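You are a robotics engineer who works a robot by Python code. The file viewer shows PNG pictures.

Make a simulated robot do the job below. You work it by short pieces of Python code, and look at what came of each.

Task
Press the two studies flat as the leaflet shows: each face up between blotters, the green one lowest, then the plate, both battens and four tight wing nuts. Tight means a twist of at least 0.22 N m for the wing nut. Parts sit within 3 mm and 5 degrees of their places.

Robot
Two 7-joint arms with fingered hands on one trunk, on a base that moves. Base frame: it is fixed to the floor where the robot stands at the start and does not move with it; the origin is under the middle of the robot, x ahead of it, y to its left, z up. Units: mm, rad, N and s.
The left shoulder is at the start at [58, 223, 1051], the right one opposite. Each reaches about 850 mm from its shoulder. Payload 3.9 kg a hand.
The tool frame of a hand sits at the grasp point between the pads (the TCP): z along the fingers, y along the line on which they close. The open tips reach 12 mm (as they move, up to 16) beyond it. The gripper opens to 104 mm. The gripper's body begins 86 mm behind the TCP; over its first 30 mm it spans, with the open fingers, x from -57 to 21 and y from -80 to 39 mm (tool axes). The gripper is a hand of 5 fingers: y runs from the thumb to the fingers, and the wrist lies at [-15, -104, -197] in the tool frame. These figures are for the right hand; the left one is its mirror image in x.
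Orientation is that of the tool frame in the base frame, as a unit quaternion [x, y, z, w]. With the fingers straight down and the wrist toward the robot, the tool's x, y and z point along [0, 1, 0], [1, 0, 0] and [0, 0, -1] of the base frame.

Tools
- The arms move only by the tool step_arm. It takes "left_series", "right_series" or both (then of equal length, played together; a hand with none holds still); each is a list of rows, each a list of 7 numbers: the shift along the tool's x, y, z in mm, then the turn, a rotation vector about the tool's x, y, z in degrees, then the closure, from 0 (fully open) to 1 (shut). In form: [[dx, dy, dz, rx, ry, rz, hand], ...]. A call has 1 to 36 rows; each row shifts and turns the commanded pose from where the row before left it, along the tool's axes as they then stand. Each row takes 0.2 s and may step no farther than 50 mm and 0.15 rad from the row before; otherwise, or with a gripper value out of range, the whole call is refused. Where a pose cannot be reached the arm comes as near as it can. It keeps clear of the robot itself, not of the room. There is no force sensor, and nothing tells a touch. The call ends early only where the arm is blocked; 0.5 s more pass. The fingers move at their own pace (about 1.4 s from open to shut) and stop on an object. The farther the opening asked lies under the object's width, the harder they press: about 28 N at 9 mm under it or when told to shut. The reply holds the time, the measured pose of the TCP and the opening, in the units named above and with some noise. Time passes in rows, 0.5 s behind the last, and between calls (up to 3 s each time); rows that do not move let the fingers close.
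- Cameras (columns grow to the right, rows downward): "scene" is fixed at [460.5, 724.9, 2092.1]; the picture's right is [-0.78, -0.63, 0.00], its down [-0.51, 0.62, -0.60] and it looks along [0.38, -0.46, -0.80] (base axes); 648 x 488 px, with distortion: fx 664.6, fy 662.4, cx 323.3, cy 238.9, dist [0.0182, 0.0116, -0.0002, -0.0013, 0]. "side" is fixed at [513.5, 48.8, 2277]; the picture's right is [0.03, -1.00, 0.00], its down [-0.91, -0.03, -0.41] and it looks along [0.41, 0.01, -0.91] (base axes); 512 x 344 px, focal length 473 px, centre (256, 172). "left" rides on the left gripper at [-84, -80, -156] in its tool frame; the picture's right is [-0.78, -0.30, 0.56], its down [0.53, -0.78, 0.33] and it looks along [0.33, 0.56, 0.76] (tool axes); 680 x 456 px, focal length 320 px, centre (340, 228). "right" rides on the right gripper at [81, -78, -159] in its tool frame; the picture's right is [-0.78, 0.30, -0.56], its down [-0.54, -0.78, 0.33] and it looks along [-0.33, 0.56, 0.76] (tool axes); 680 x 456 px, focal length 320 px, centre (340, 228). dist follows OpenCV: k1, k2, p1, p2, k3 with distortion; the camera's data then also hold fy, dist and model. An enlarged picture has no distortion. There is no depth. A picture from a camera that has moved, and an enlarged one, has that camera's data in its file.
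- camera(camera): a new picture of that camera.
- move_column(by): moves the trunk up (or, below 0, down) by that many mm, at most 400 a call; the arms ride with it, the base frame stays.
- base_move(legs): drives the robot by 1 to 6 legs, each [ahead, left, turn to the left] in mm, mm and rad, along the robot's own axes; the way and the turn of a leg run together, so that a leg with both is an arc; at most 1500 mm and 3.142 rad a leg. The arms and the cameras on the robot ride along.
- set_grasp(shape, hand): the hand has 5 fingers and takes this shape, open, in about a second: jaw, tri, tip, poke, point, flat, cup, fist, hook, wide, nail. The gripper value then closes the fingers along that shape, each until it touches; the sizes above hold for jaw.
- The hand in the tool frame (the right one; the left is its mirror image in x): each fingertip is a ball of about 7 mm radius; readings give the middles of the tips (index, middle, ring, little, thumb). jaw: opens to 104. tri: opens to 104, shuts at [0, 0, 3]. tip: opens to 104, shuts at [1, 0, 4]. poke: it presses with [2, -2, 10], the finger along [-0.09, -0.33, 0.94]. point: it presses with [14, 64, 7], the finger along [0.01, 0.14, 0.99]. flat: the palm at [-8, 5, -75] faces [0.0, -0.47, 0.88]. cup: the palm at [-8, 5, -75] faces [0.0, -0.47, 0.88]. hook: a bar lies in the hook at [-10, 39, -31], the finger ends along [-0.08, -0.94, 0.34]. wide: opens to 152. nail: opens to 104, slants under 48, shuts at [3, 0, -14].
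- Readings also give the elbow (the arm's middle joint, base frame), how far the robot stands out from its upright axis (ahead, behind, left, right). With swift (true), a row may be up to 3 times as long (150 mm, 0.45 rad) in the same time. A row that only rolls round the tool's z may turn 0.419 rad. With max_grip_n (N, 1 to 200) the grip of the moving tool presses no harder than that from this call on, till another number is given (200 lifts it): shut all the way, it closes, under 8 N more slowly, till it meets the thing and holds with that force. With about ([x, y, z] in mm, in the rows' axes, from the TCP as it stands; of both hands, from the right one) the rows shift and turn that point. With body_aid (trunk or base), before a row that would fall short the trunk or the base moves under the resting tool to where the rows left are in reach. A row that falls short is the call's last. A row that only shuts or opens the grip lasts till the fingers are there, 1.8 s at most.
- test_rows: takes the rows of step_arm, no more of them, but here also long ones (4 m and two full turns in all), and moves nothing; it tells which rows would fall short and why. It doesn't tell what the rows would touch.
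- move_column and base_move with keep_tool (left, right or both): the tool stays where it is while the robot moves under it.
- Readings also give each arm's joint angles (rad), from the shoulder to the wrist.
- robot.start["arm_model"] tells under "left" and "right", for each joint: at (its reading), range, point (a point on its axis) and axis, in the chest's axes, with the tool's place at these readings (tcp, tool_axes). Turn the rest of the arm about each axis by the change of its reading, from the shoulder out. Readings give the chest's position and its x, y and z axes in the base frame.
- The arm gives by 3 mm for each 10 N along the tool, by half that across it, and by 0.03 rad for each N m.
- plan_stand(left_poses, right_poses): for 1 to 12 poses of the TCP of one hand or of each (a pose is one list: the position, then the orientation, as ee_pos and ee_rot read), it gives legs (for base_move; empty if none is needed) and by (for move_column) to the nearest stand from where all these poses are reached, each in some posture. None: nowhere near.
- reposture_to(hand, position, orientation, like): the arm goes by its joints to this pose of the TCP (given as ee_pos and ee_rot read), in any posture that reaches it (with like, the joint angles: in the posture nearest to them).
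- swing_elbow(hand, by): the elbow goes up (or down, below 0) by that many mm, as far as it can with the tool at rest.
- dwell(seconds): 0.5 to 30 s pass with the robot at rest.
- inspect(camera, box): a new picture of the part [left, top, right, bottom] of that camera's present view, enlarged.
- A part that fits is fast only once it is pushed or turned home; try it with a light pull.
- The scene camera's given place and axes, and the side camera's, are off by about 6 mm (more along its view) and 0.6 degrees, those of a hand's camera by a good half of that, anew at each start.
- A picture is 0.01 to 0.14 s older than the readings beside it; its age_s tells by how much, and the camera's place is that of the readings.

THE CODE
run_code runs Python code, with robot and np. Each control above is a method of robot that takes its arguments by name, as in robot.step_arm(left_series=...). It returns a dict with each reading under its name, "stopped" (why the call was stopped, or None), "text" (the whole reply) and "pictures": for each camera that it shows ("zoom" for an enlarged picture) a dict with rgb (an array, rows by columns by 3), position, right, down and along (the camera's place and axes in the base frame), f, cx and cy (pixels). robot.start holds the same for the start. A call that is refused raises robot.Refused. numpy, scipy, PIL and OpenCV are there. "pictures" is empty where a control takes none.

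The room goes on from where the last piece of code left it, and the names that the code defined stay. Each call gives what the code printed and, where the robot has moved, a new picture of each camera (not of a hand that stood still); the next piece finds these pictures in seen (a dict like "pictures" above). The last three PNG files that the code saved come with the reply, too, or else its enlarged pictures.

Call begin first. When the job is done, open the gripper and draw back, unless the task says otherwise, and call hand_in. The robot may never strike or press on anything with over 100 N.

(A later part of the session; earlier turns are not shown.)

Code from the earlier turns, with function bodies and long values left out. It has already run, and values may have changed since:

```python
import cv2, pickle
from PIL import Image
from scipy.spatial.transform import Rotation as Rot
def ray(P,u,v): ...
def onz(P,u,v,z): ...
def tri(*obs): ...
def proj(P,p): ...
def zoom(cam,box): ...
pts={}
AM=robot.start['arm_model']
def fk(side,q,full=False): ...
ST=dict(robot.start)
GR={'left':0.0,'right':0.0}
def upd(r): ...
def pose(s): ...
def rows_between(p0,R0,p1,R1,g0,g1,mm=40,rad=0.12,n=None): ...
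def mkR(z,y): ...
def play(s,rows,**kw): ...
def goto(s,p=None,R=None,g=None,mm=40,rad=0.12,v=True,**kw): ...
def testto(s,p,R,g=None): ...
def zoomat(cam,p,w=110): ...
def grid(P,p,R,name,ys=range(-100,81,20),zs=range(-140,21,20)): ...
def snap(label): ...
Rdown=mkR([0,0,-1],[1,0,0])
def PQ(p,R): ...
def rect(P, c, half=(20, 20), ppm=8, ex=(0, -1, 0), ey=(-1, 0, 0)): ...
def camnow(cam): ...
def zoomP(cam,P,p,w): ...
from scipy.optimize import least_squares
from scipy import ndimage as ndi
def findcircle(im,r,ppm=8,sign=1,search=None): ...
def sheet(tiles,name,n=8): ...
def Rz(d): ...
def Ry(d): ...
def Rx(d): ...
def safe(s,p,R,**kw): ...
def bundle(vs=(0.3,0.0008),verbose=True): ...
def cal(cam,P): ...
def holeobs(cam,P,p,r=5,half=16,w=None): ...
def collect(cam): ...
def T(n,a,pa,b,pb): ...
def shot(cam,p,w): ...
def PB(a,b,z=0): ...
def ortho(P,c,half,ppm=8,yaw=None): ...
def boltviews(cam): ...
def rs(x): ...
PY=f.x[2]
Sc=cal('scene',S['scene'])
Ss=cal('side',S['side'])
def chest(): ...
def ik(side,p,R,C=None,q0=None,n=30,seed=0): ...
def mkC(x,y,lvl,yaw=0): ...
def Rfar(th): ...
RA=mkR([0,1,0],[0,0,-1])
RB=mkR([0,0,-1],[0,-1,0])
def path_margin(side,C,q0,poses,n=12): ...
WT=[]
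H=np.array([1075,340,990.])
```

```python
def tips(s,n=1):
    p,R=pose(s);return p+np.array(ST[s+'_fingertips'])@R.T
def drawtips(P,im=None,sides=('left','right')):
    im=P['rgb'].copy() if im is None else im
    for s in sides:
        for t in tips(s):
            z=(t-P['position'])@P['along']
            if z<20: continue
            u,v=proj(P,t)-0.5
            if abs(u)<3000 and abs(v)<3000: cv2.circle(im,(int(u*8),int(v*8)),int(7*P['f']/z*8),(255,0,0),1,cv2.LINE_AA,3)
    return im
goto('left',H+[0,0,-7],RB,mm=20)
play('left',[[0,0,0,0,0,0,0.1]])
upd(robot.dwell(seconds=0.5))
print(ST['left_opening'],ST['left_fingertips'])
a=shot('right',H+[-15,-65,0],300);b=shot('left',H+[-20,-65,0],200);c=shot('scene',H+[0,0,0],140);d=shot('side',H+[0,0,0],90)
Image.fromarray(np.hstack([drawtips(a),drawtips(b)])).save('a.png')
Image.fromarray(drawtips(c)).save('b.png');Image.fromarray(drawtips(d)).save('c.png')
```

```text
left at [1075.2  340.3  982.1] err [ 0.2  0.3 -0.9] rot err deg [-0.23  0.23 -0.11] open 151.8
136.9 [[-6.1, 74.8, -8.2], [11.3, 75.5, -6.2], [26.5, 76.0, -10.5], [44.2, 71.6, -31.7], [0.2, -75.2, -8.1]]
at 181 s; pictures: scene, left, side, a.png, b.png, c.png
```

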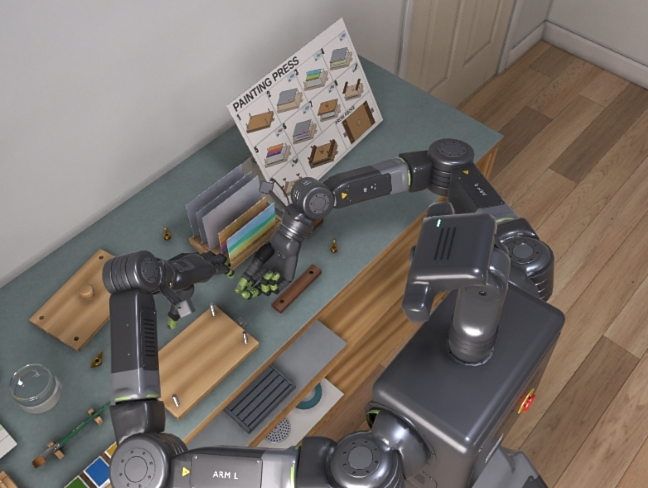

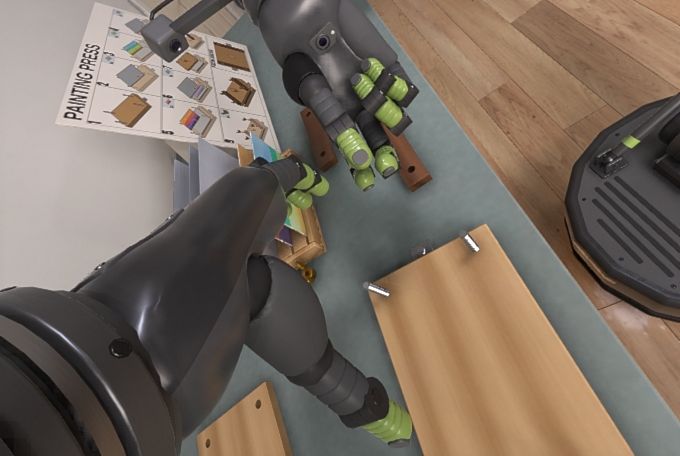

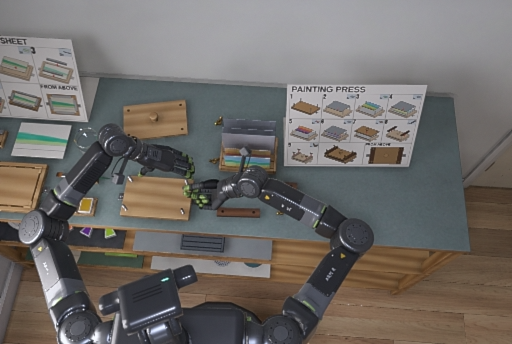

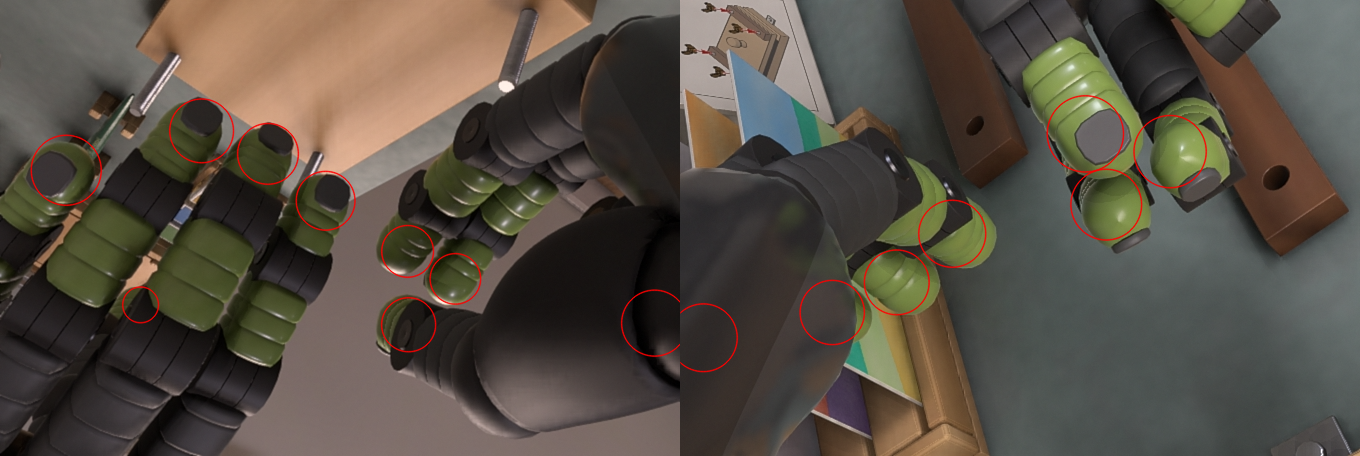

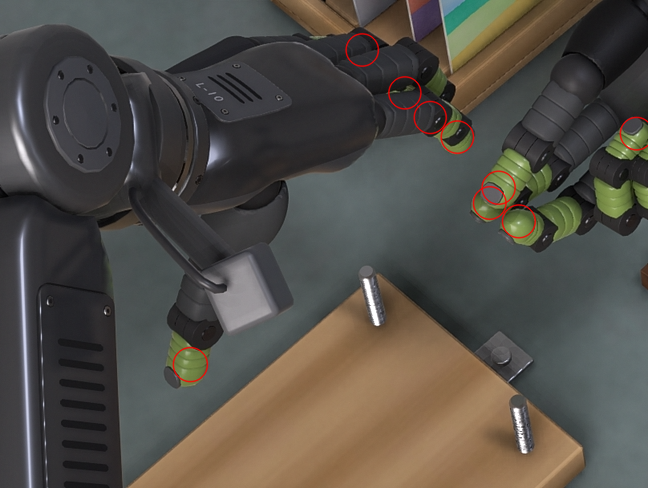

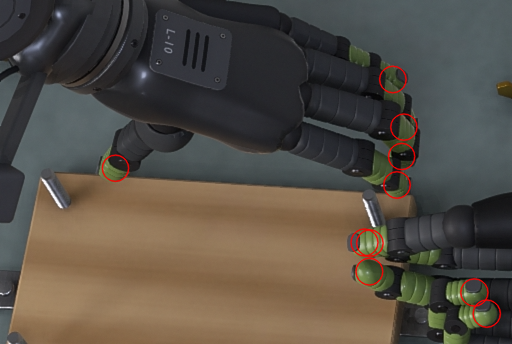

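```python
play('left',[[0,0,0,0,0,0,0]])
goto('left',H+[0,0,70],RB)
safe('left',[1150,480,1060],RB)
safe('right',[1060,120,1090],Rdown)
def line3(P,im,a,b,col=(0,255,0)):
    u=proj(P,a)-.5;v=proj(P,b)-.5
    cv2.line(im,tuple(int(t*8) for t in u),tuple(int(t*8) for t in v),col,1,cv2.LINE_AA,3)
def mark(P,im,p,col=(0,255,0),r=5):
    u=proj(P,p)-.5
    if abs(u).max()<3000: cv2.circle(im,tuple(int(t*8) for t in u),r*8,col,1,cv2.LINE_AA,3)
def sheet_pick_pose(n,off=-44,depth=7,dy=0):
    a,b=pts[n+' tl'],pts[n+' tr'];ex=a-b;ex[2]=0;ex/=np.linalg.norm(ex);c=(a+b)/2
    R=mkR([0,0,-1],np.cross(ex,[0,0,1]))
    return c+ex*off+R@[0,dy,depth-3.5],R
pk,Rk=sheet_pick_pose('b2',dy=1.5);print(pk,Rk)
play('right',[[0,0,0,0,0,0,0.9]])
safe('right',pk+[-60,10,90],Rk)
safe('right',pk+[0,0,30],Rk,mm=20)
upd(robot.dwell(seconds=0.5));print(ST['right_opening'],ST['right_fingertips'])
ims=[]
for cam,w in [('right',330),('left',150)]:
    a=shot(cam,pk+[0,30,5],w);im=drawtips(a)
    for n in['g','r','b1','b2','b3']:
        mark(a,im,pts[n+' tl']);mark(a,im,pts[n+' tr'])
    ims.append(im)
Image.fromarray(np.hstack(ims)).save('a.png')
```

```text
left at [1074.2  338.7 1061.1] err [-0.8 -1.3  1.1] rot err deg [0.11 0.   0.34] open 152.1
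left at [1150.5  479.2 1060.2] err [ 0.5 -0.8  0.2] rot err deg [0.   0.11 0.  ] open 152.1
right at [1059.6  119.9 1090.9] err [-0.4 -0.1  0.9] rot err deg [ 0.41 -0.08  0.32] open 5.0
[1254.43   56.48  955.97] [[ 0.05  1.    0.  ]
 [ 1.   -0.05  0.  ]
 [ 0.    0.   -1.  ]]
right at [1192.7   65.1 1044.7] err [-1.73 -1.38 -1.27] rot err deg [-0.24 -0.08 -0.03] open 10.6
right at [1255.1   57.1  985.6] err [ 0.67  0.62 -0.37] rot err deg [-0.33 -0.15 -0.03] open 10.6
10.6 [[7.4, 11.5, 3.7], [-9.2, 12.4, 3.2], [-25.0, -7.1, -55.1], [-37.0, -8.6, -62.5], [-0.9, -12.8, 3.3]]
at 193 s; pictures: scene, right, left, side, a.png
```

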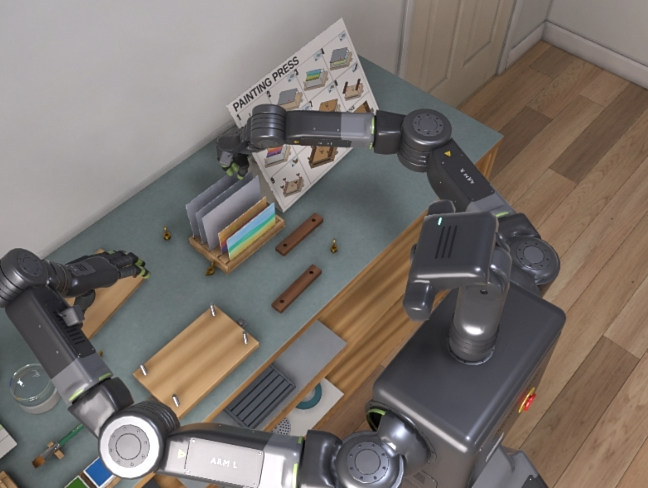

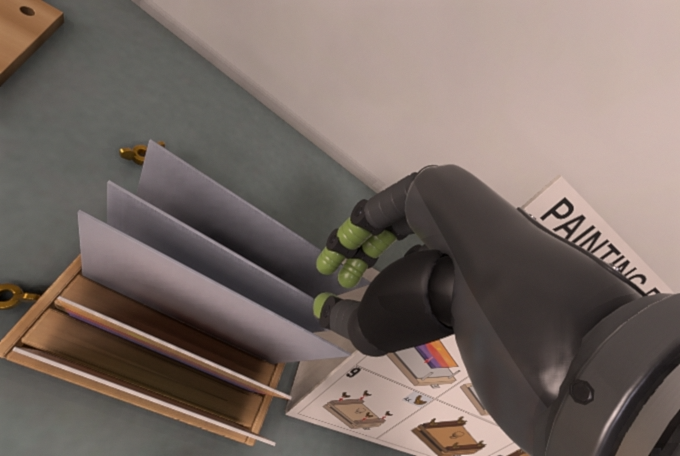

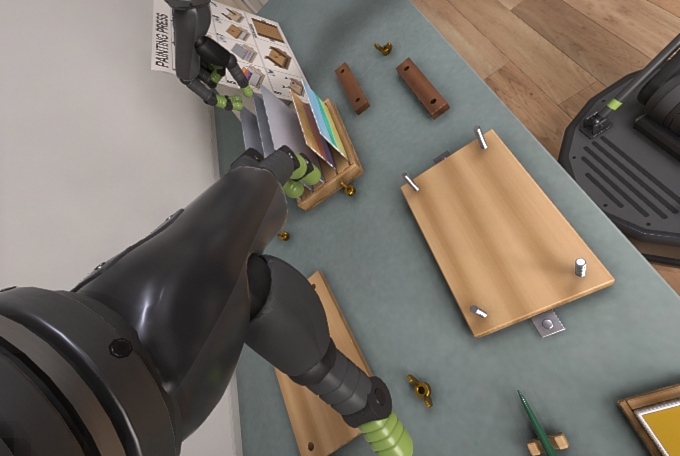

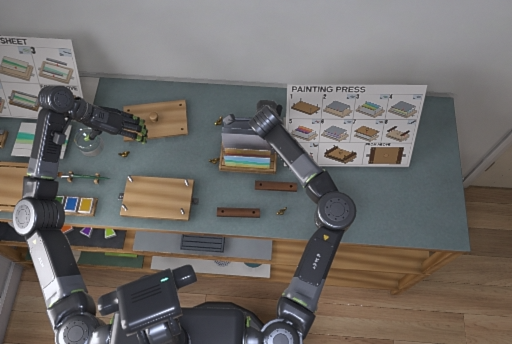

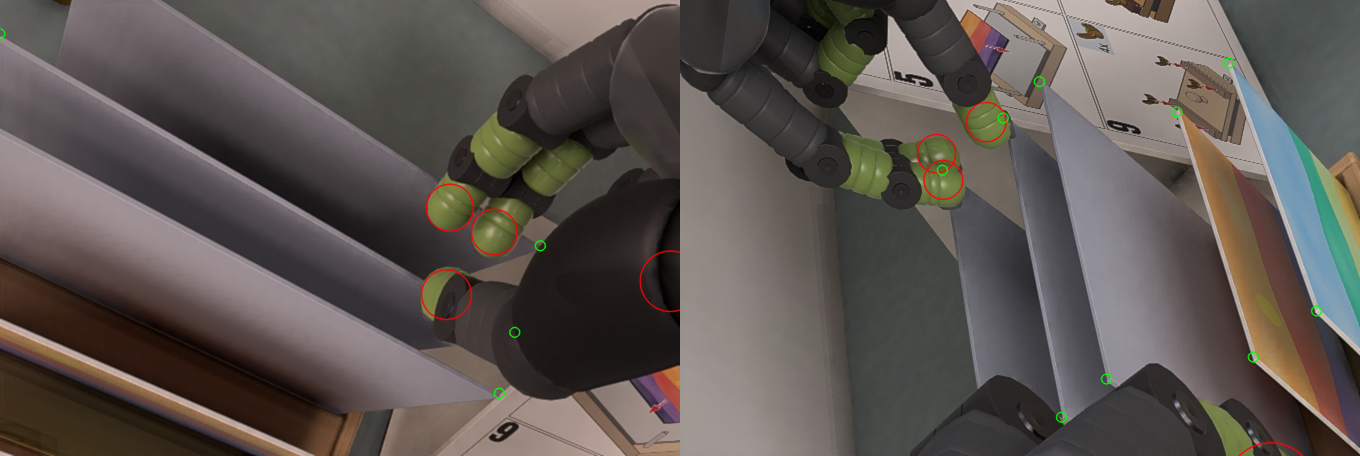

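```python
def fine(s,p,R,tol=0.5,rtol=0.25,n=3,**kw):
    for i in range(n):
        p0,R0=pose(s)
        if np.linalg.norm(p0-p)<tol and np.degrees(Rot.from_matrix(R0.T@R).magnitude())<rtol: break
        r=goto(s,p,R,v=False,**kw)
        if r.get('stopped'): break
    p1,R1=pose(s);print(s,'fine',p1,'err',p1-p,'rot',np.degrees(Rot.from_matrix(R1@R.T).as_rotvec()))
pk,Rk=sheet_pick_pose('b2',dy=1.0,depth=8)
fine('right',pk+[0,0,20],Rk)
goto('right',pk,Rk,mm=6)
print(ST['right_opening'],ST['right_fingertips'])
def views(specs,name='a.png',marks=()):
    ims=[]
    for cam,p,w in specs:
        a=shot(cam,p,w)
        if a is None: continue
        im=drawtips(a)
        for m in marks: mark(a,im,m)
        ims.append(cv2.resize(im,(int(im.shape[1]*456/im.shape[0]),456)))
    Image.fromarray(np.hstack(ims)).save(name)
views([('right',pk+[0,10,0],250),('left',pk,120)],marks=[pts[n+e] for n in('b1','b2','b3') for e in(' tl',' tr')])
```

```text
right fine [1254.1   56.1  975.2] err [ 0.17 -0.4   0.23] rot [ 0.17  0.16 -0.03]
right at [1253.    57.6  956. ] err [-0.93  1.1   1.03] rot err deg [-0.33 -0.15 -0.19] open 10.7
10.7 [[7.4, 11.5, 3.7], [-9.2, 10.6, 3.5], [-25.0, -7.1, -55.1], [-37.0, -8.6, -62.5], [0.6, -12.5, 2.7]]
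at 195 s; pictures: scene, right, side, a.png
```

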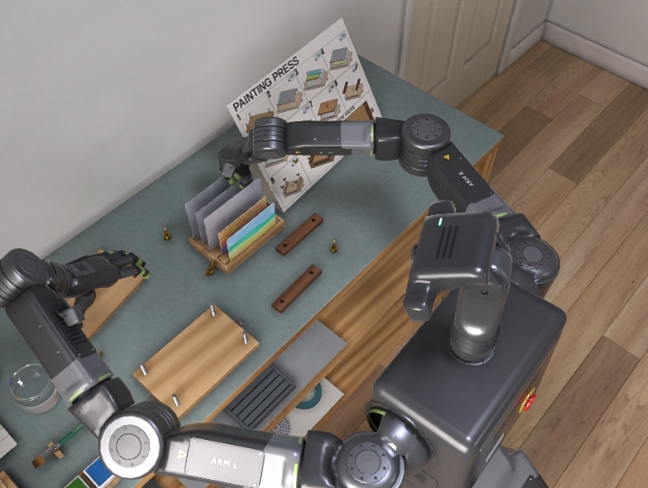

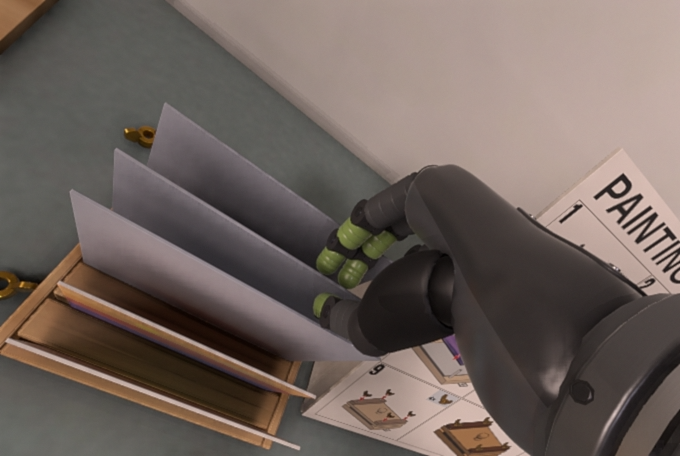

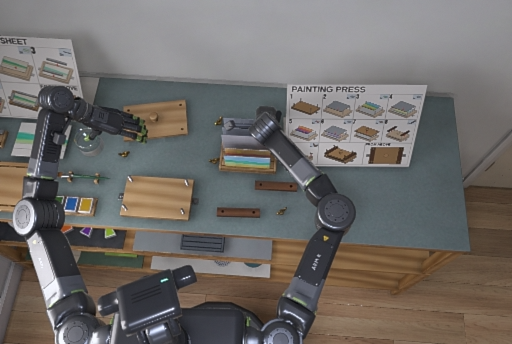

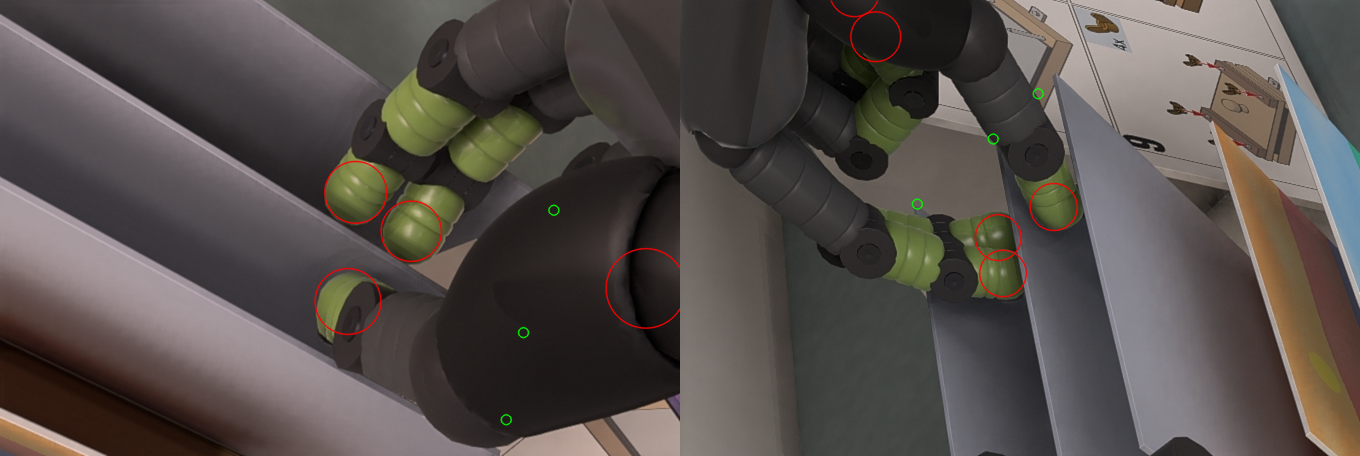

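```python
play('right',[[0,0,0,0,0,0,1.0]],max_grip_n=15)
upd(robot.dwell(seconds=0.5))
print(ST['right_opening'],ST['right_fingertips'],ST['right_ee_pos'])
p,R=pose('right')
goto('right',p+[0,0,40],Rk,mm=8)
print(ST['right_opening'],ST['right_fingertips'])
views([('scene',[1240,100,900],160),('left',pk+[0,50,-30],220)])
```

```text
0.6 [[7.3, 4.9, 2.5], [-7.8, 5.1, 2.6], [-25.0, -5.9, -64.0], [-36.8, -5.4, -69.9], [0.5, -5.3, 2.1]] [1254.1, 57.9, 955.2]
right at [1253.5   56.1  995.4] err [-0.6 -1.8  0.2] rot err deg [-0.33 -0.15  0.46] open 0.1
0.1 [[7.9, 5.2, 4.2], [-7.8, 5.1, 2.6], [-25.1, -4.8, -65.3], [-37.0, -5.3, -70.7], [0.5, -5.3, 2.1]]
at 199 s; pictures: scene, right, side, a.png
```

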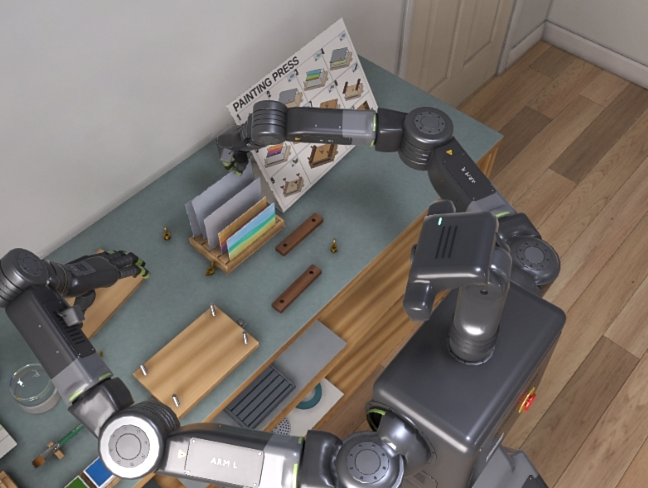

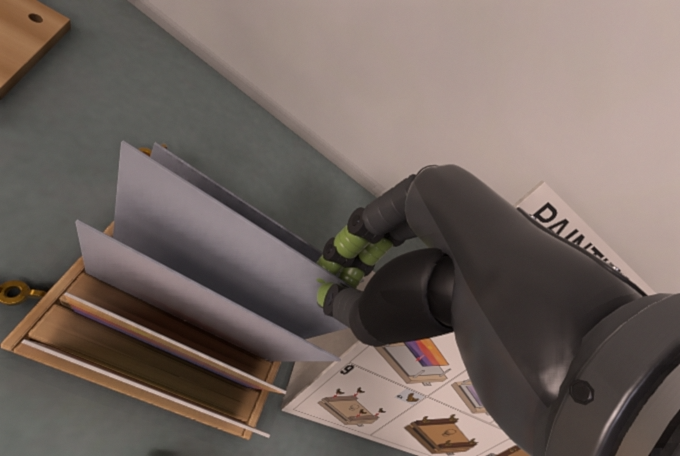

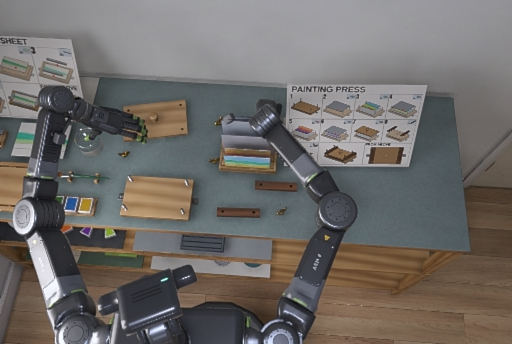

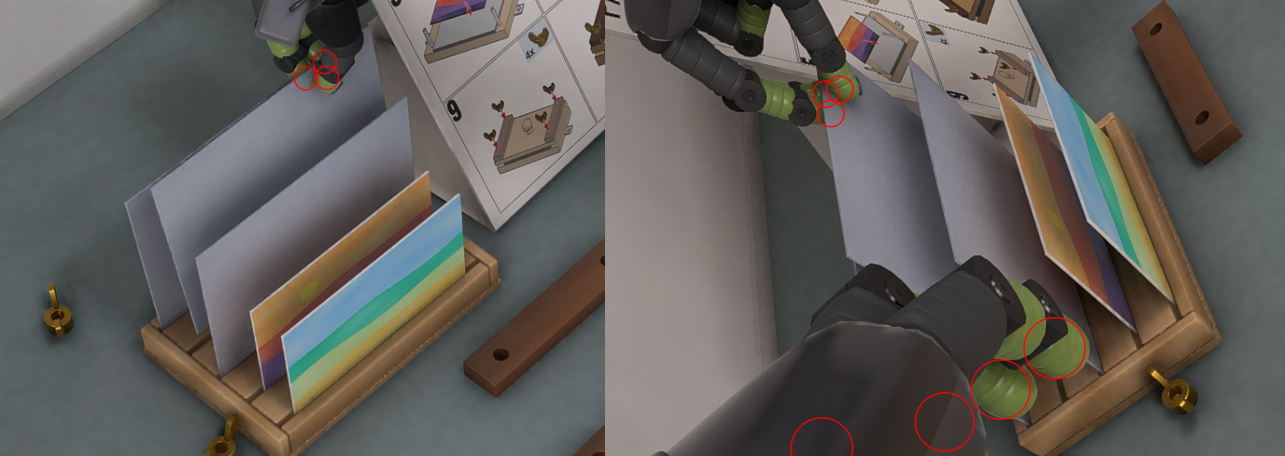

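```python
safe('left',[1050,560,1080],RB)
p,R=pose('right')
safe('right',[p[0],p[1],1125],Rk,mm=20)
safe('right',[1080,150,1125],Rk,mm=25)
safe('right',[1060,170,1060],Rz(-20)@Rk,mm=25)
upd(robot.dwell(seconds=0.5))
def rectpts(p,R,w,h):
    return np.array([p+R@[sx*w/2,sy*h/2,0] for sx,sy in[(-1,-1),(1,-1),(1,1),(-1,1)]])
def drawrect(P,im,p,R,w,h,col=(0,255,0)):
    c=rectpts(p,R,w,h)
    for i in range(4): line3(P,im,c[i],c[(i+1)%4],col)
# sheet frame: x along width, y towards the top edge, z = face normal
def sheet_in_A(h,off=44,depth=8):
    p,R=pose('right');Rs=np.column_stack([-R[:,0],-R[:,2],-R[:,1]])
    return p+R@[off,0,3.5-depth+h/2],Rs
ps,Rs=sheet_in_A(136);print(np.linalg.det(Rs))
V=[shot('left',ps,200),shot('scene',ps,170),shot('right',ps,600)]
ims=[]
for a in V:
    im=a['rgb'].copy();drawrect(a,im,ps,Rs,170,136);ims.append(im)
for i,im in enumerate(ims): Image.fromarray(im).save('abc'[i]+'.png')
```

```text
left at [1052.4  561.1 1078.9] err [ 2.4  1.1 -1.1] rot err deg [0.   0.11 0.  ] open 152.1
right at [1253.5   56.1 1125.2] err [ 0.4 -1.4  0.2] rot err deg [ 0.16 -0.   -0.03] open 0.1
right at [1080.   149.5 1125.4] err [ 0.  -0.5  0.4] rot err deg [ 0.16 -0.17 -0.03] open 0.1
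right at [1061.2  172.3 1059.7] err [ 1.2  2.3 -0.3] rot err deg [ 0.16 -0.03 -0.11] open 0.1
1.0
at 206 s; pictures: scene, right, left, side, a.png, b.png, c.png
```

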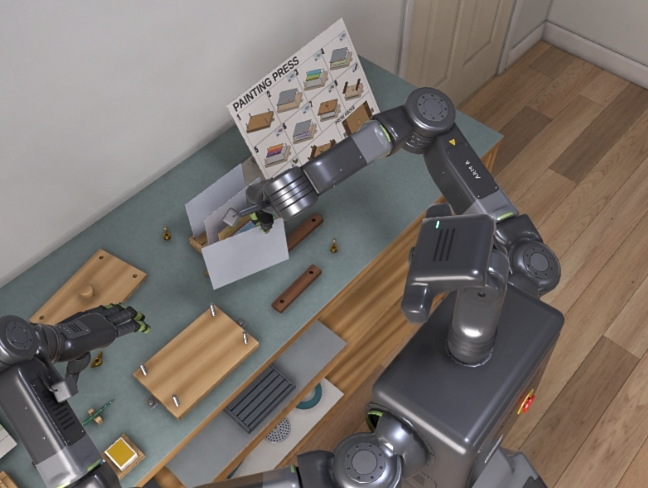

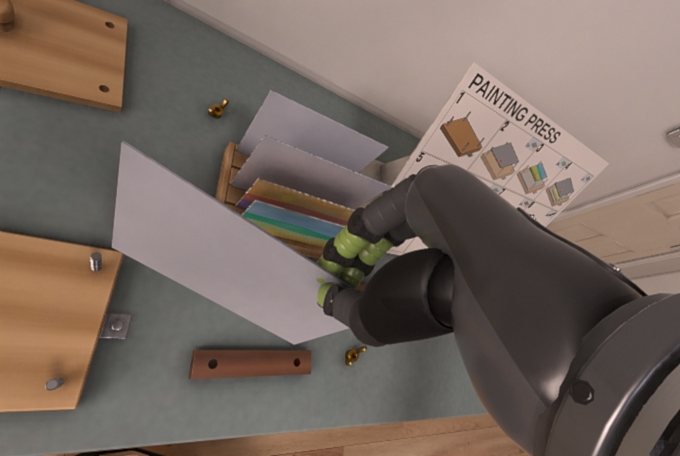

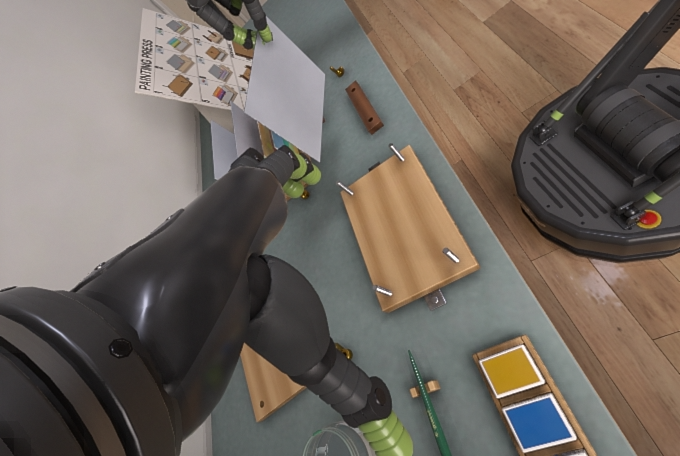

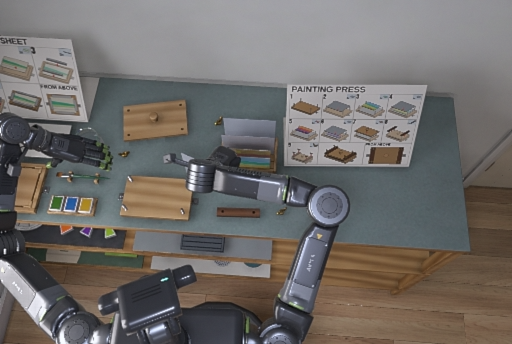

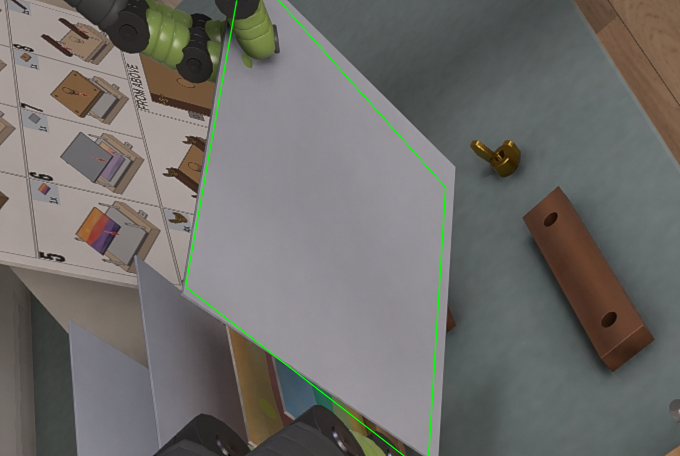

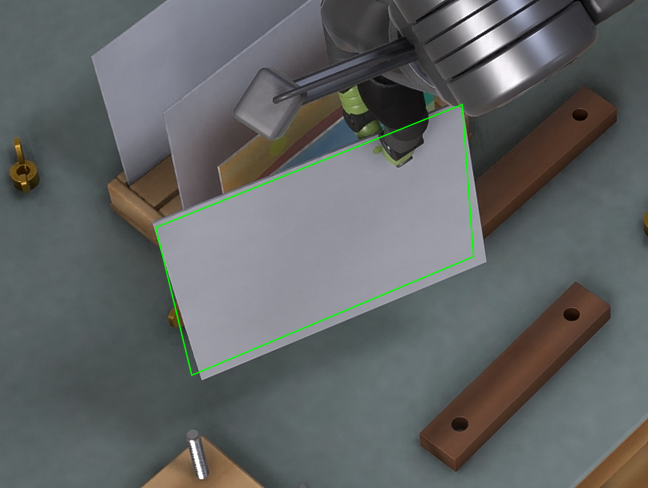

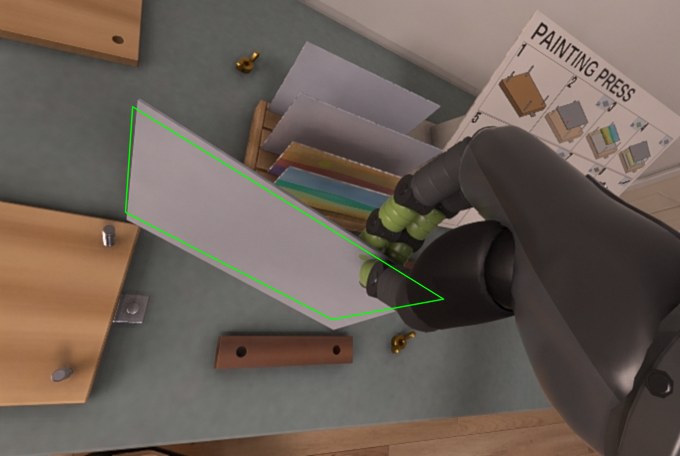

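```python
def projn(P,X):
    q=X-P['position'];z=q@P['along']
    return np.stack([P['cx']+P['f']*(q@P['right'])/z,P['cy']+P['f']*(q@P['down'])/z],-1),z
def fitrect(V,p,R,w,h,t=1.2,free_size=False,flat=False,sched=(6,3,1.5,1.0),ns=40,verbose=True,edges=(0,1,2,3),thr=3.0):
    # p,R: middle of the top face; the body extends t along -z
    x=np.array([0,0,0,0,0,0,w,h],float)
    def unpack(x): return p+x[:3],Rot.from_rotvec(x[3:6]).as_matrix()@R,x[6],x[7]
    G=[cv2.GaussianBlur(a['rgb'].astype(np.float32),(0,0),0.9) for a in V]
    s=np.linspace(0.04,0.96,ns);C=np.array([(-1,-1),(1,-1),(1,1),(-1,1)])*0.5
    idx=[0,1,5] if flat else [0,1,2,3,4,5]
    if free_size: idx=idx+[6,7]
    for rng in sched:
        pp,RR,ww,hh=unpack(x);M=[]
        for vi,a in enumerate(V):
            Hh,Ww=a['rgb'].shape[:2];cc,_=projn(a,pp)
            for e in edges:
                l=C[e][None]*(1-s[:,None])+C[(e+1)%4][None]*s[:,None]
                X=pp+np.column_stack([l*[ww,hh],np.zeros(ns)])@RR.T
                u,z=projn(a,X);d=u[-1]-u[0];n=np.array([d[1],-d[0]])/np.linalg.norm(d)
                if (u.mean(0)-cc)@n<0: n=-n
                u2,_=projn(a,X-t*RR[:,2]);dz=0
                if ((u2-u)@n).mean()>0: u=u2;dz=-t
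                for i in range(ns):
                    k=max(2.0,rng*a['f']/z[i]);o=np.arange(-k,k+.01,0.25);U=u[i]+o[:,None]*n-0.5
                    if z[i]<10 or U.min()<1 or U[:,0].max()>Ww-2 or U[:,1].max()>Hh-2: continue
                    pr=np.stack([ndi.map_coordinates(G[vi][...,c],[U[:,1],U[:,0]],order=1) for c in range(3)],-1)
                    g=np.linalg.norm(pr[4:]-pr[:-4],axis=1);j=g.argmax()
                    if g[j]<thr or j==0 or j==len(g)-1: continue
                    m=g>0.7*g[j];lo=j;hi=j
                    while lo>0 and m[lo-1]: lo-=1
                    while hi<len(g)-1 and m[hi+1]: hi+=1
                    oo=(o[2:-2][lo:hi+1]*g[lo:hi+1]).sum()/g[lo:hi+1].sum()
                    M.append((vi,l[i,0],l[i,1],dz,*(u[i]+oo*n),*n,z[i]/a['f'],e))
        M=np.array(M)
        def res(y):
            xx=x.copy();xx[idx]=y;pp,RR,ww,hh=unpack(xx)
            X=pp+np.column_stack([M[:,1]*ww,M[:,2]*hh,M[:,3]])@RR.T;out=np.zeros(len(M))
            for vi,a in enumerate(V):
                k=M[:,0]==vi
                if k.any(): out[k]=((projn(a,X[k])[0]-M[k,4:6])*M[k,6:8]).sum(1)*M[k,8]
            return out
        f=least_squares(res,x[idx],loss='cauchy',f_scale=max(0.2,rng/6),x_scale=np.array([1,1,1,.01,.01,.01,1,1])[idx]);x[idx]=f.x
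    pp,RR,ww,hh=unpack(x)
    if verbose: print('fit',pp,'size %.1f %.1f'%(ww,hh),'inliers',[[int(((M[:,0]==vi)&(M[:,9]==e)&(abs(f.fun)<0.4)).sum()) for e in range(4)] for vi in range(len(V))],'med %.2f'%np.median(abs(f.fun)))
    return pp,RR,ww,hh
def showrect(V,p,R,w,h,name='a.png',tp=False):
    ims=[]
    for a in V:
        im=drawtips(a) if tp else a['rgb'].copy()
        c=rectpts(p,R,w,h)
        for q in c: mark(a,im,q,r=4)
        for i in range(4):
            for s in np.linspace(0,1,9)[1:-1]:
                u=proj(a,c[i]*(1-s)+c[(i+1)%4]*s)-.5
                if abs(u).max()<3000: cv2.circle(im,tuple(int(t*8) for t in u),10,(255,0,0),-1,cv2.LINE_AA,3)
        ims.append(cv2.resize(im,(680,456)))
    sheet(ims,name,2)
def inhand(s,p,R):
    ph,Rh=pose(s);return Rh.T@(p-ph),Rh.T@R
pf,Rf,w_,h_=fitrect(V,ps,Rs,170,136,free_size=True,sched=(9,6,3,1.5,1))
showrect(V,pf,Rf,w_,h_)
q,Q=inhand('right',pf,Rf);print(q,Q.round(3))
```

```text
fit [1075.56  211.46  996.68] size 170.6 136.8 inliers [[40, 0, 25, 16], [22, 29, 25, 36], [19, 11, 7, 40]] med 0.22
[42.02 -2.15 63.47] [[-1.    0.03  0.02]
 [-0.02  0.05 -1.  ]
 [-0.03 -1.   -0.05]]
at 206 s; pictures: a.png
```

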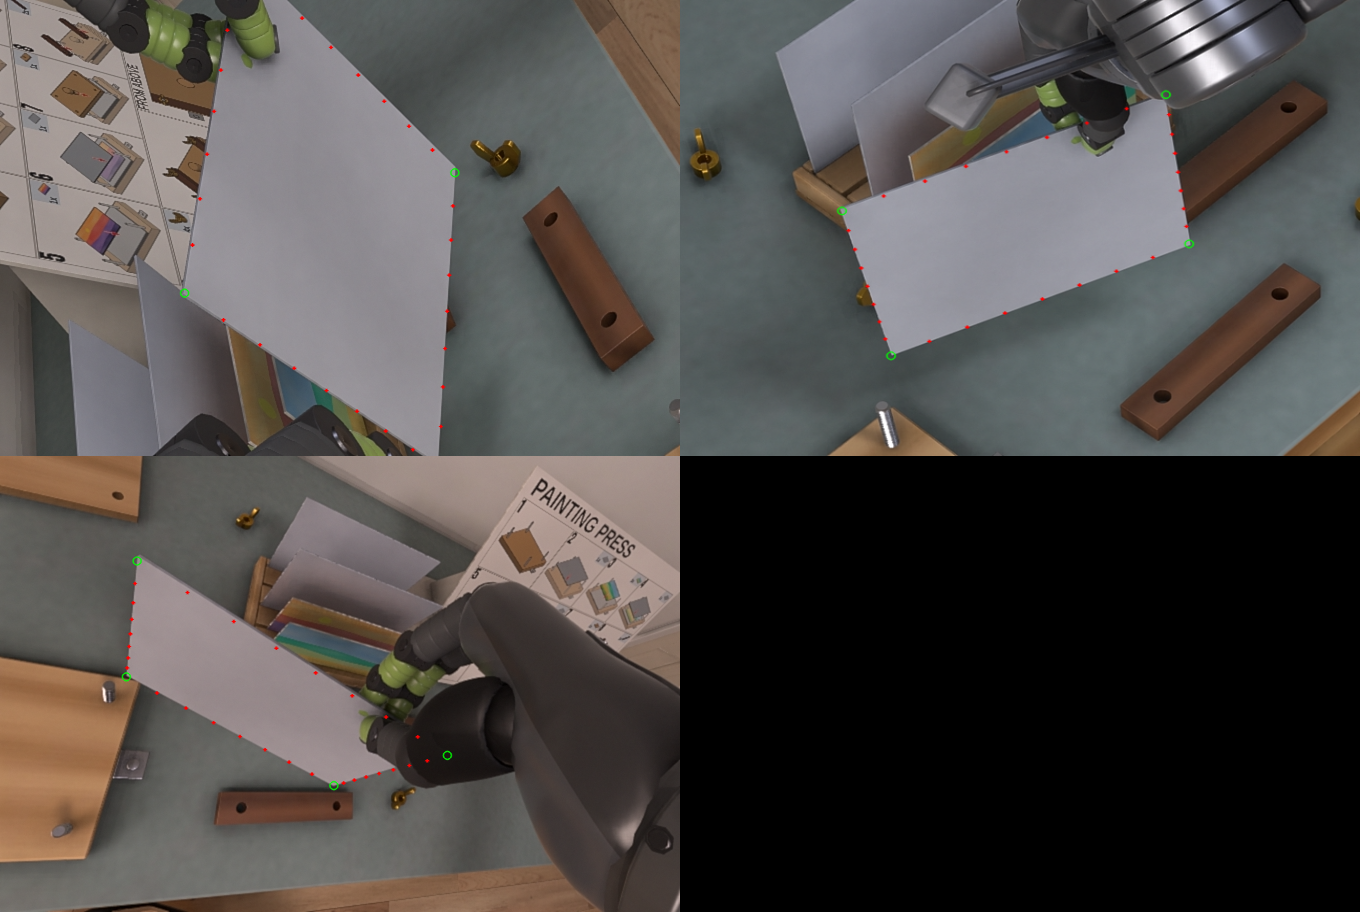

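```python
BW,BH=170.0,136.0
H=np.array([1070,350,960.])
safe('right',[1040,200,1060],Rot.from_rotvec(0.5*Rot.from_matrix(RA@(Rz(-20)@Rk).T).as_rotvec()).as_matrix()@Rz(-20)@Rk,mm=25,rad=0.1)
safe('right',H+[-43,-63.5,0],RA,mm=20,rad=0.1)
safe('left',H+[10,40,90],RB)
upd(robot.dwell(seconds=1))
def fromhand(s,q,Q):
    p,R=pose(s);return p+R@q,R@Q
ps,Rs=fromhand('right',q,Q)
V=[shot('left',ps,420),shot('scene',ps,170),shot('right',ps,500),shot('side',ps,100)]
pf,Rf,w_,h_=fitrect(V,ps,Rs,BW,BH,t=1.5,free_size=True,sched=(9,6,3,1.5,1))
showrect(V,pf,Rf,w_,h_)
q,Q=inhand('right',pf,Rf);print(q,Q.round(3),ST['right_fingertips'])
```

```text
right at [1038.7  199.9 1059.6] err [-1.3 -0.1 -0.4] rot err deg [ 0.06  0.04 -0.33] open 0.1
right at [1026.6  284.8  961.3] err [-0.4 -1.7  1.3] rot err deg [-0.    0.24  0.41] open 0.1
left at [1079.5  389.8 1049.5] err [-0.5 -0.2 -0.5] rot err deg [0.23 0.   0.  ] open 152.1
fit [1070.64  346.73  963.51] size 170.0 136.5 inliers [[38, 26, 39, 5], [20, 40, 36, 10], [39, 19, 3, 28], [0, 38, 35, 16]] med 0.17
[44.98 -2.24 60.28] [[-1.    0.02  0.02]
 [-0.01  0.08 -1.  ]
 [-0.02 -1.   -0.08]] [[9.5, 6.5, 3.5], [-7.1, 5.5, 4.6], [-25.2, -3.7, -65.9], [-37.0, -5.3, -70.7], [0.2, -5.8, 2.6]]
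at 214 s; pictures: scene, right, left, side, a.png
```

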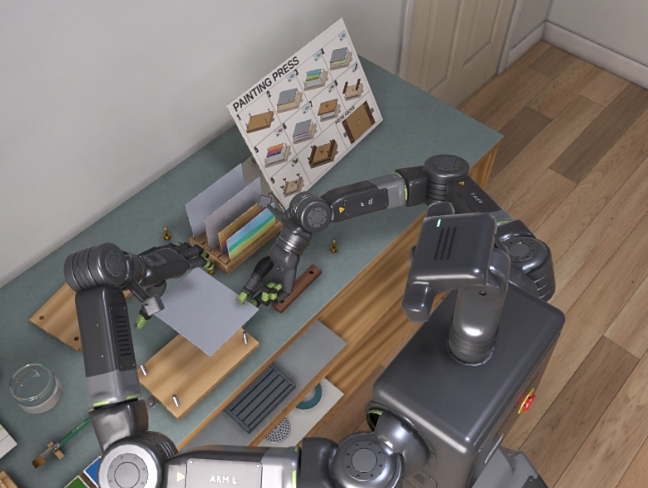

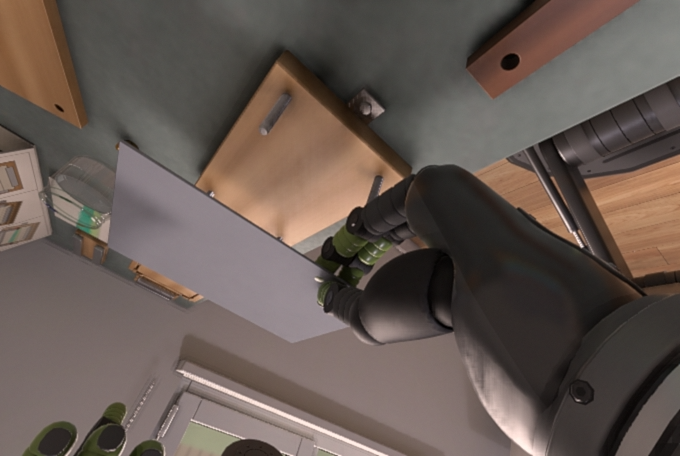

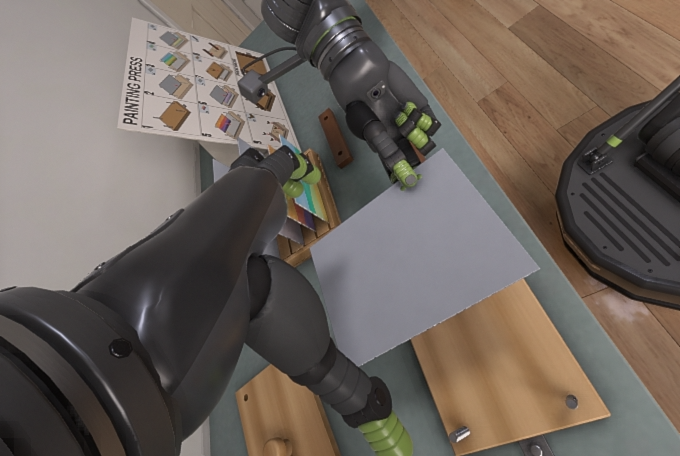

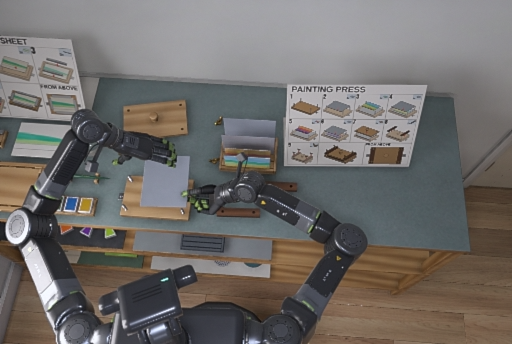

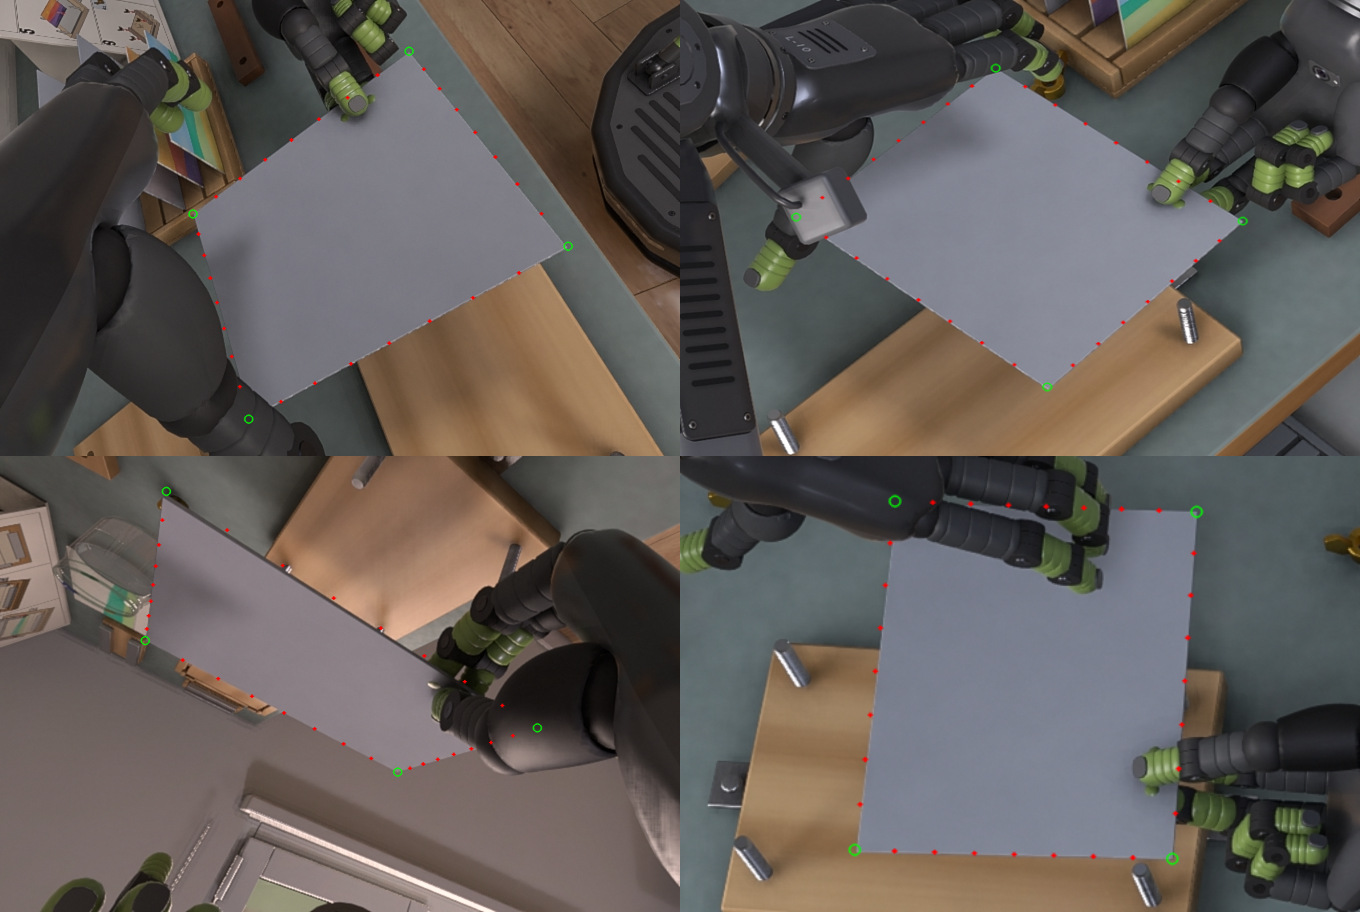

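```python
for nm,VV in [('fixed',[V[1],V[3]]),('left+fixed',[V[0],V[1],V[3]]),('left',[V[0]]),('right',[V[2]])]:
    a_,b_,_,_=fitrect(VV,pf,Rf,BW,BH,t=1.5,sched=(4,3,2,1.5,1))
    qq,QQ=inhand('right',a_,b_);print(nm,qq,np.degrees(Rot.from_matrix(QQ@np.array([[-1,0,0],[0,0,-1],[0,-1,0.]]).T).as_rotvec()))
for i in range(4):
    upd(robot.dwell(seconds=0.5));P=camnow('right');p,R=pose('right')
    print(p,ST['right_ee_rot'],R.T@(P['position']-p),P['position'],P['along'].round(4).tolist())
views([('scene',pose('right')[0],108),('side',pose('right')[0],86)])
```

```text
fit [1070.75  346.65  962.53] size 170.0 136.0 inliers [[38, 40, 36, 27], [37, 40, 37, 14]] med 0.07
fixed [45.09 -1.25 60.2 ] [ 3.6  -0.94  1.09]
fit [1070.81  346.6   962.41] size 170.0 136.0 inliers [[32, 40, 38, 12], [38, 40, 36, 28], [37, 40, 37, 16]] med 0.11
left+fixed [45.15 -1.14 60.15] [ 3.7  -0.94  1.1 ]
fit [1071.06  347.55  965.54] size 170.0 136.0 inliers [[37, 40, 37, 8]] med 0.05
left [45.39 -4.27 61.09] [ 5.17 -0.87  1.02]
fit [1070.46  347.88  964.37] size 170.0 136.0 inliers [[39, 33, 29, 38]] med 0.05
right [44.8  -3.1  61.43] [ 3.71 -0.84  0.91]
[1026.   286.2  961.4] [0.707, 0.001, -0.002, -0.707] [  82.92  -78.02 -158.85] [1109.7  127.7 1039.3] [-0.3405, 0.7585, -0.5556]
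[1026.   286.2  961.4] [0.707, 0.002, -0.003, -0.707] [  82.47  -78.02 -159.09] [1109.7  127.7 1039.3] [-0.3405, 0.7585, -0.5556]
[1026.   286.2  961.4] [0.707, 0.001, -0.002, -0.707] [  82.92  -78.02 -158.95] [1109.7  127.6 1039.3] [-0.3405, 0.7585, -0.5556]
[1026.   286.2  961.4] [0.707, 0.001, -0.002, -0.707] [  82.92  -78.02 -158.95] [1109.7  127.6 1039.3] [-0.3405, 0.7585, -0.5556]
at 216 s; pictures: scene, side, a.png
```

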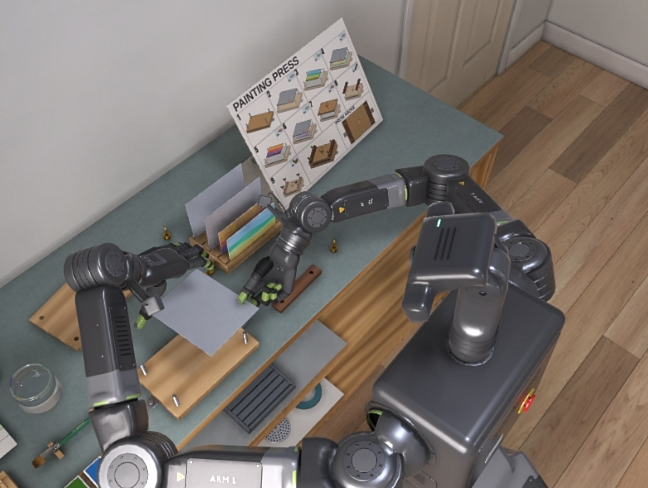

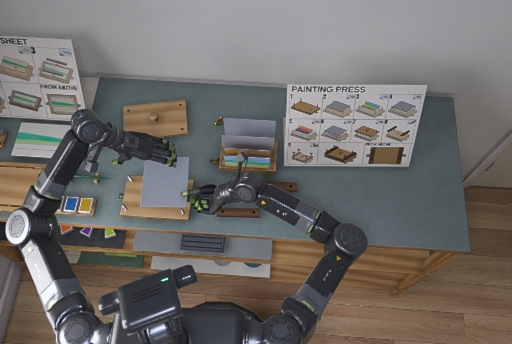

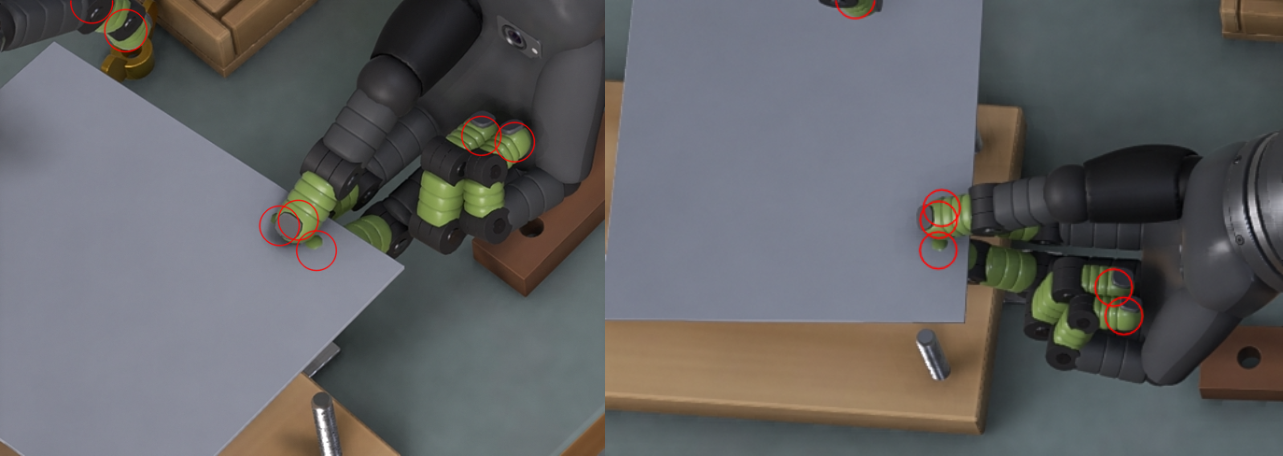

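```python
tl=collect('right')
safe('left',[1080,560,1080],RB)
for p,R in [([1060,170,1000],RA),([1080,130,1020],Rz(-20)@RA),([1090,280,1010],Rz(-35)@RA)]:
    if safe('right',p,R,mm=20,rad=0.1):
        upd(robot.dwell(seconds=0.5));tl+=collect('right')
tl+=collect('side')+collect('scene')
sheet(tl,'a.png')
f=bundle()
```

```text
right 20 [('hAl', 5.08), ('pnl', 5.17)]
left at [1079.6  559.5 1080. ] err [-0.4 -0.5  0. ] rot err deg [-0.23  0.    0.  ] open 152.1
right at [1061.   169.6  998. ] err [ 1.  -0.4 -2. ] rot err deg [ 0.16 -0.16 -0.16] open 0.0
right 21 [('hAl', 5.07), ('hAr', 5.06), ('pfl', 5.12), ('pnl', 5.08)]
right at [1079.4  130.6 1021.1] err [-0.6  0.6  1.1] rot err deg [-0.07  0.09  0.05] open 0.0
right 22 [('hAr', 5.07), ('pfr', 5.08)]
right at [1090.8  278.7 1010. ] err [ 0.8 -1.3  0. ] rot err deg [-0.11  0.2  -0.08] open 0.0
right 23 [('pfr', 5.07), ('pnr', 5.08)]
side 24 [('hAl', 4.89), ('hBl', 4.89), ('hBr', 4.88), ('pfl', 5.04), ('pfr', 5.02), ('pnl', 5.06)]
scene 25 [('hAl', 4.93), ('hAr', 4.88), ('pfr', 5.09), ('pnr', 5.06)]
hAl [1021.47  180.01  833.54] [0.24 0.24 0.4 ]
hAr [1020.68   80.    833.57] [0.26 0.25 0.43]
hBl [1118.09   59.55  833.63] [0.31 0.26 0.5 ]
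hBr [1114.7   -40.44  833.61] [0.36 0.34 0.58]
pfl [1395.14  538.3   831.57] [0.45 0.42 0.43]
pfr [1422.87  354.31  831.46] [0.45 0.33 0.43]
pnl [1296.26  523.63  831.37] [0.36 0.38 0.41]
pnr [1324.    339.54  831.33] [0.37 0.29 0.42]
left [-7.55  0.25 -4.2 ] [-0.   -0.22  0.19] sd [0.42 0.49 0.39] [0.06 0.05 0.04]
right [-0.29  1.54 -0.33] [ 0.2   0.33 -0.09] sd [0.39 0.37 0.33] [0.05 0.05 0.04]
side [0.97 0.08 0.96] [-0.22 -0.36  0.31] sd [2.1  2.52 1.58] [0.09 0.08 0.04]
scene [ 0.28 -0.55  8.32] [ 0.24 -0.05 -0.28] sd [1.85 2.31 1.12] [0.09 0.07 0.03]
rms 0.07049811795336094 max 0.4750326732736183
view corr rms 0.2985966818292927 0.032678160937367216
at 225 s; pictures: scene, right, left, side, a.png
```

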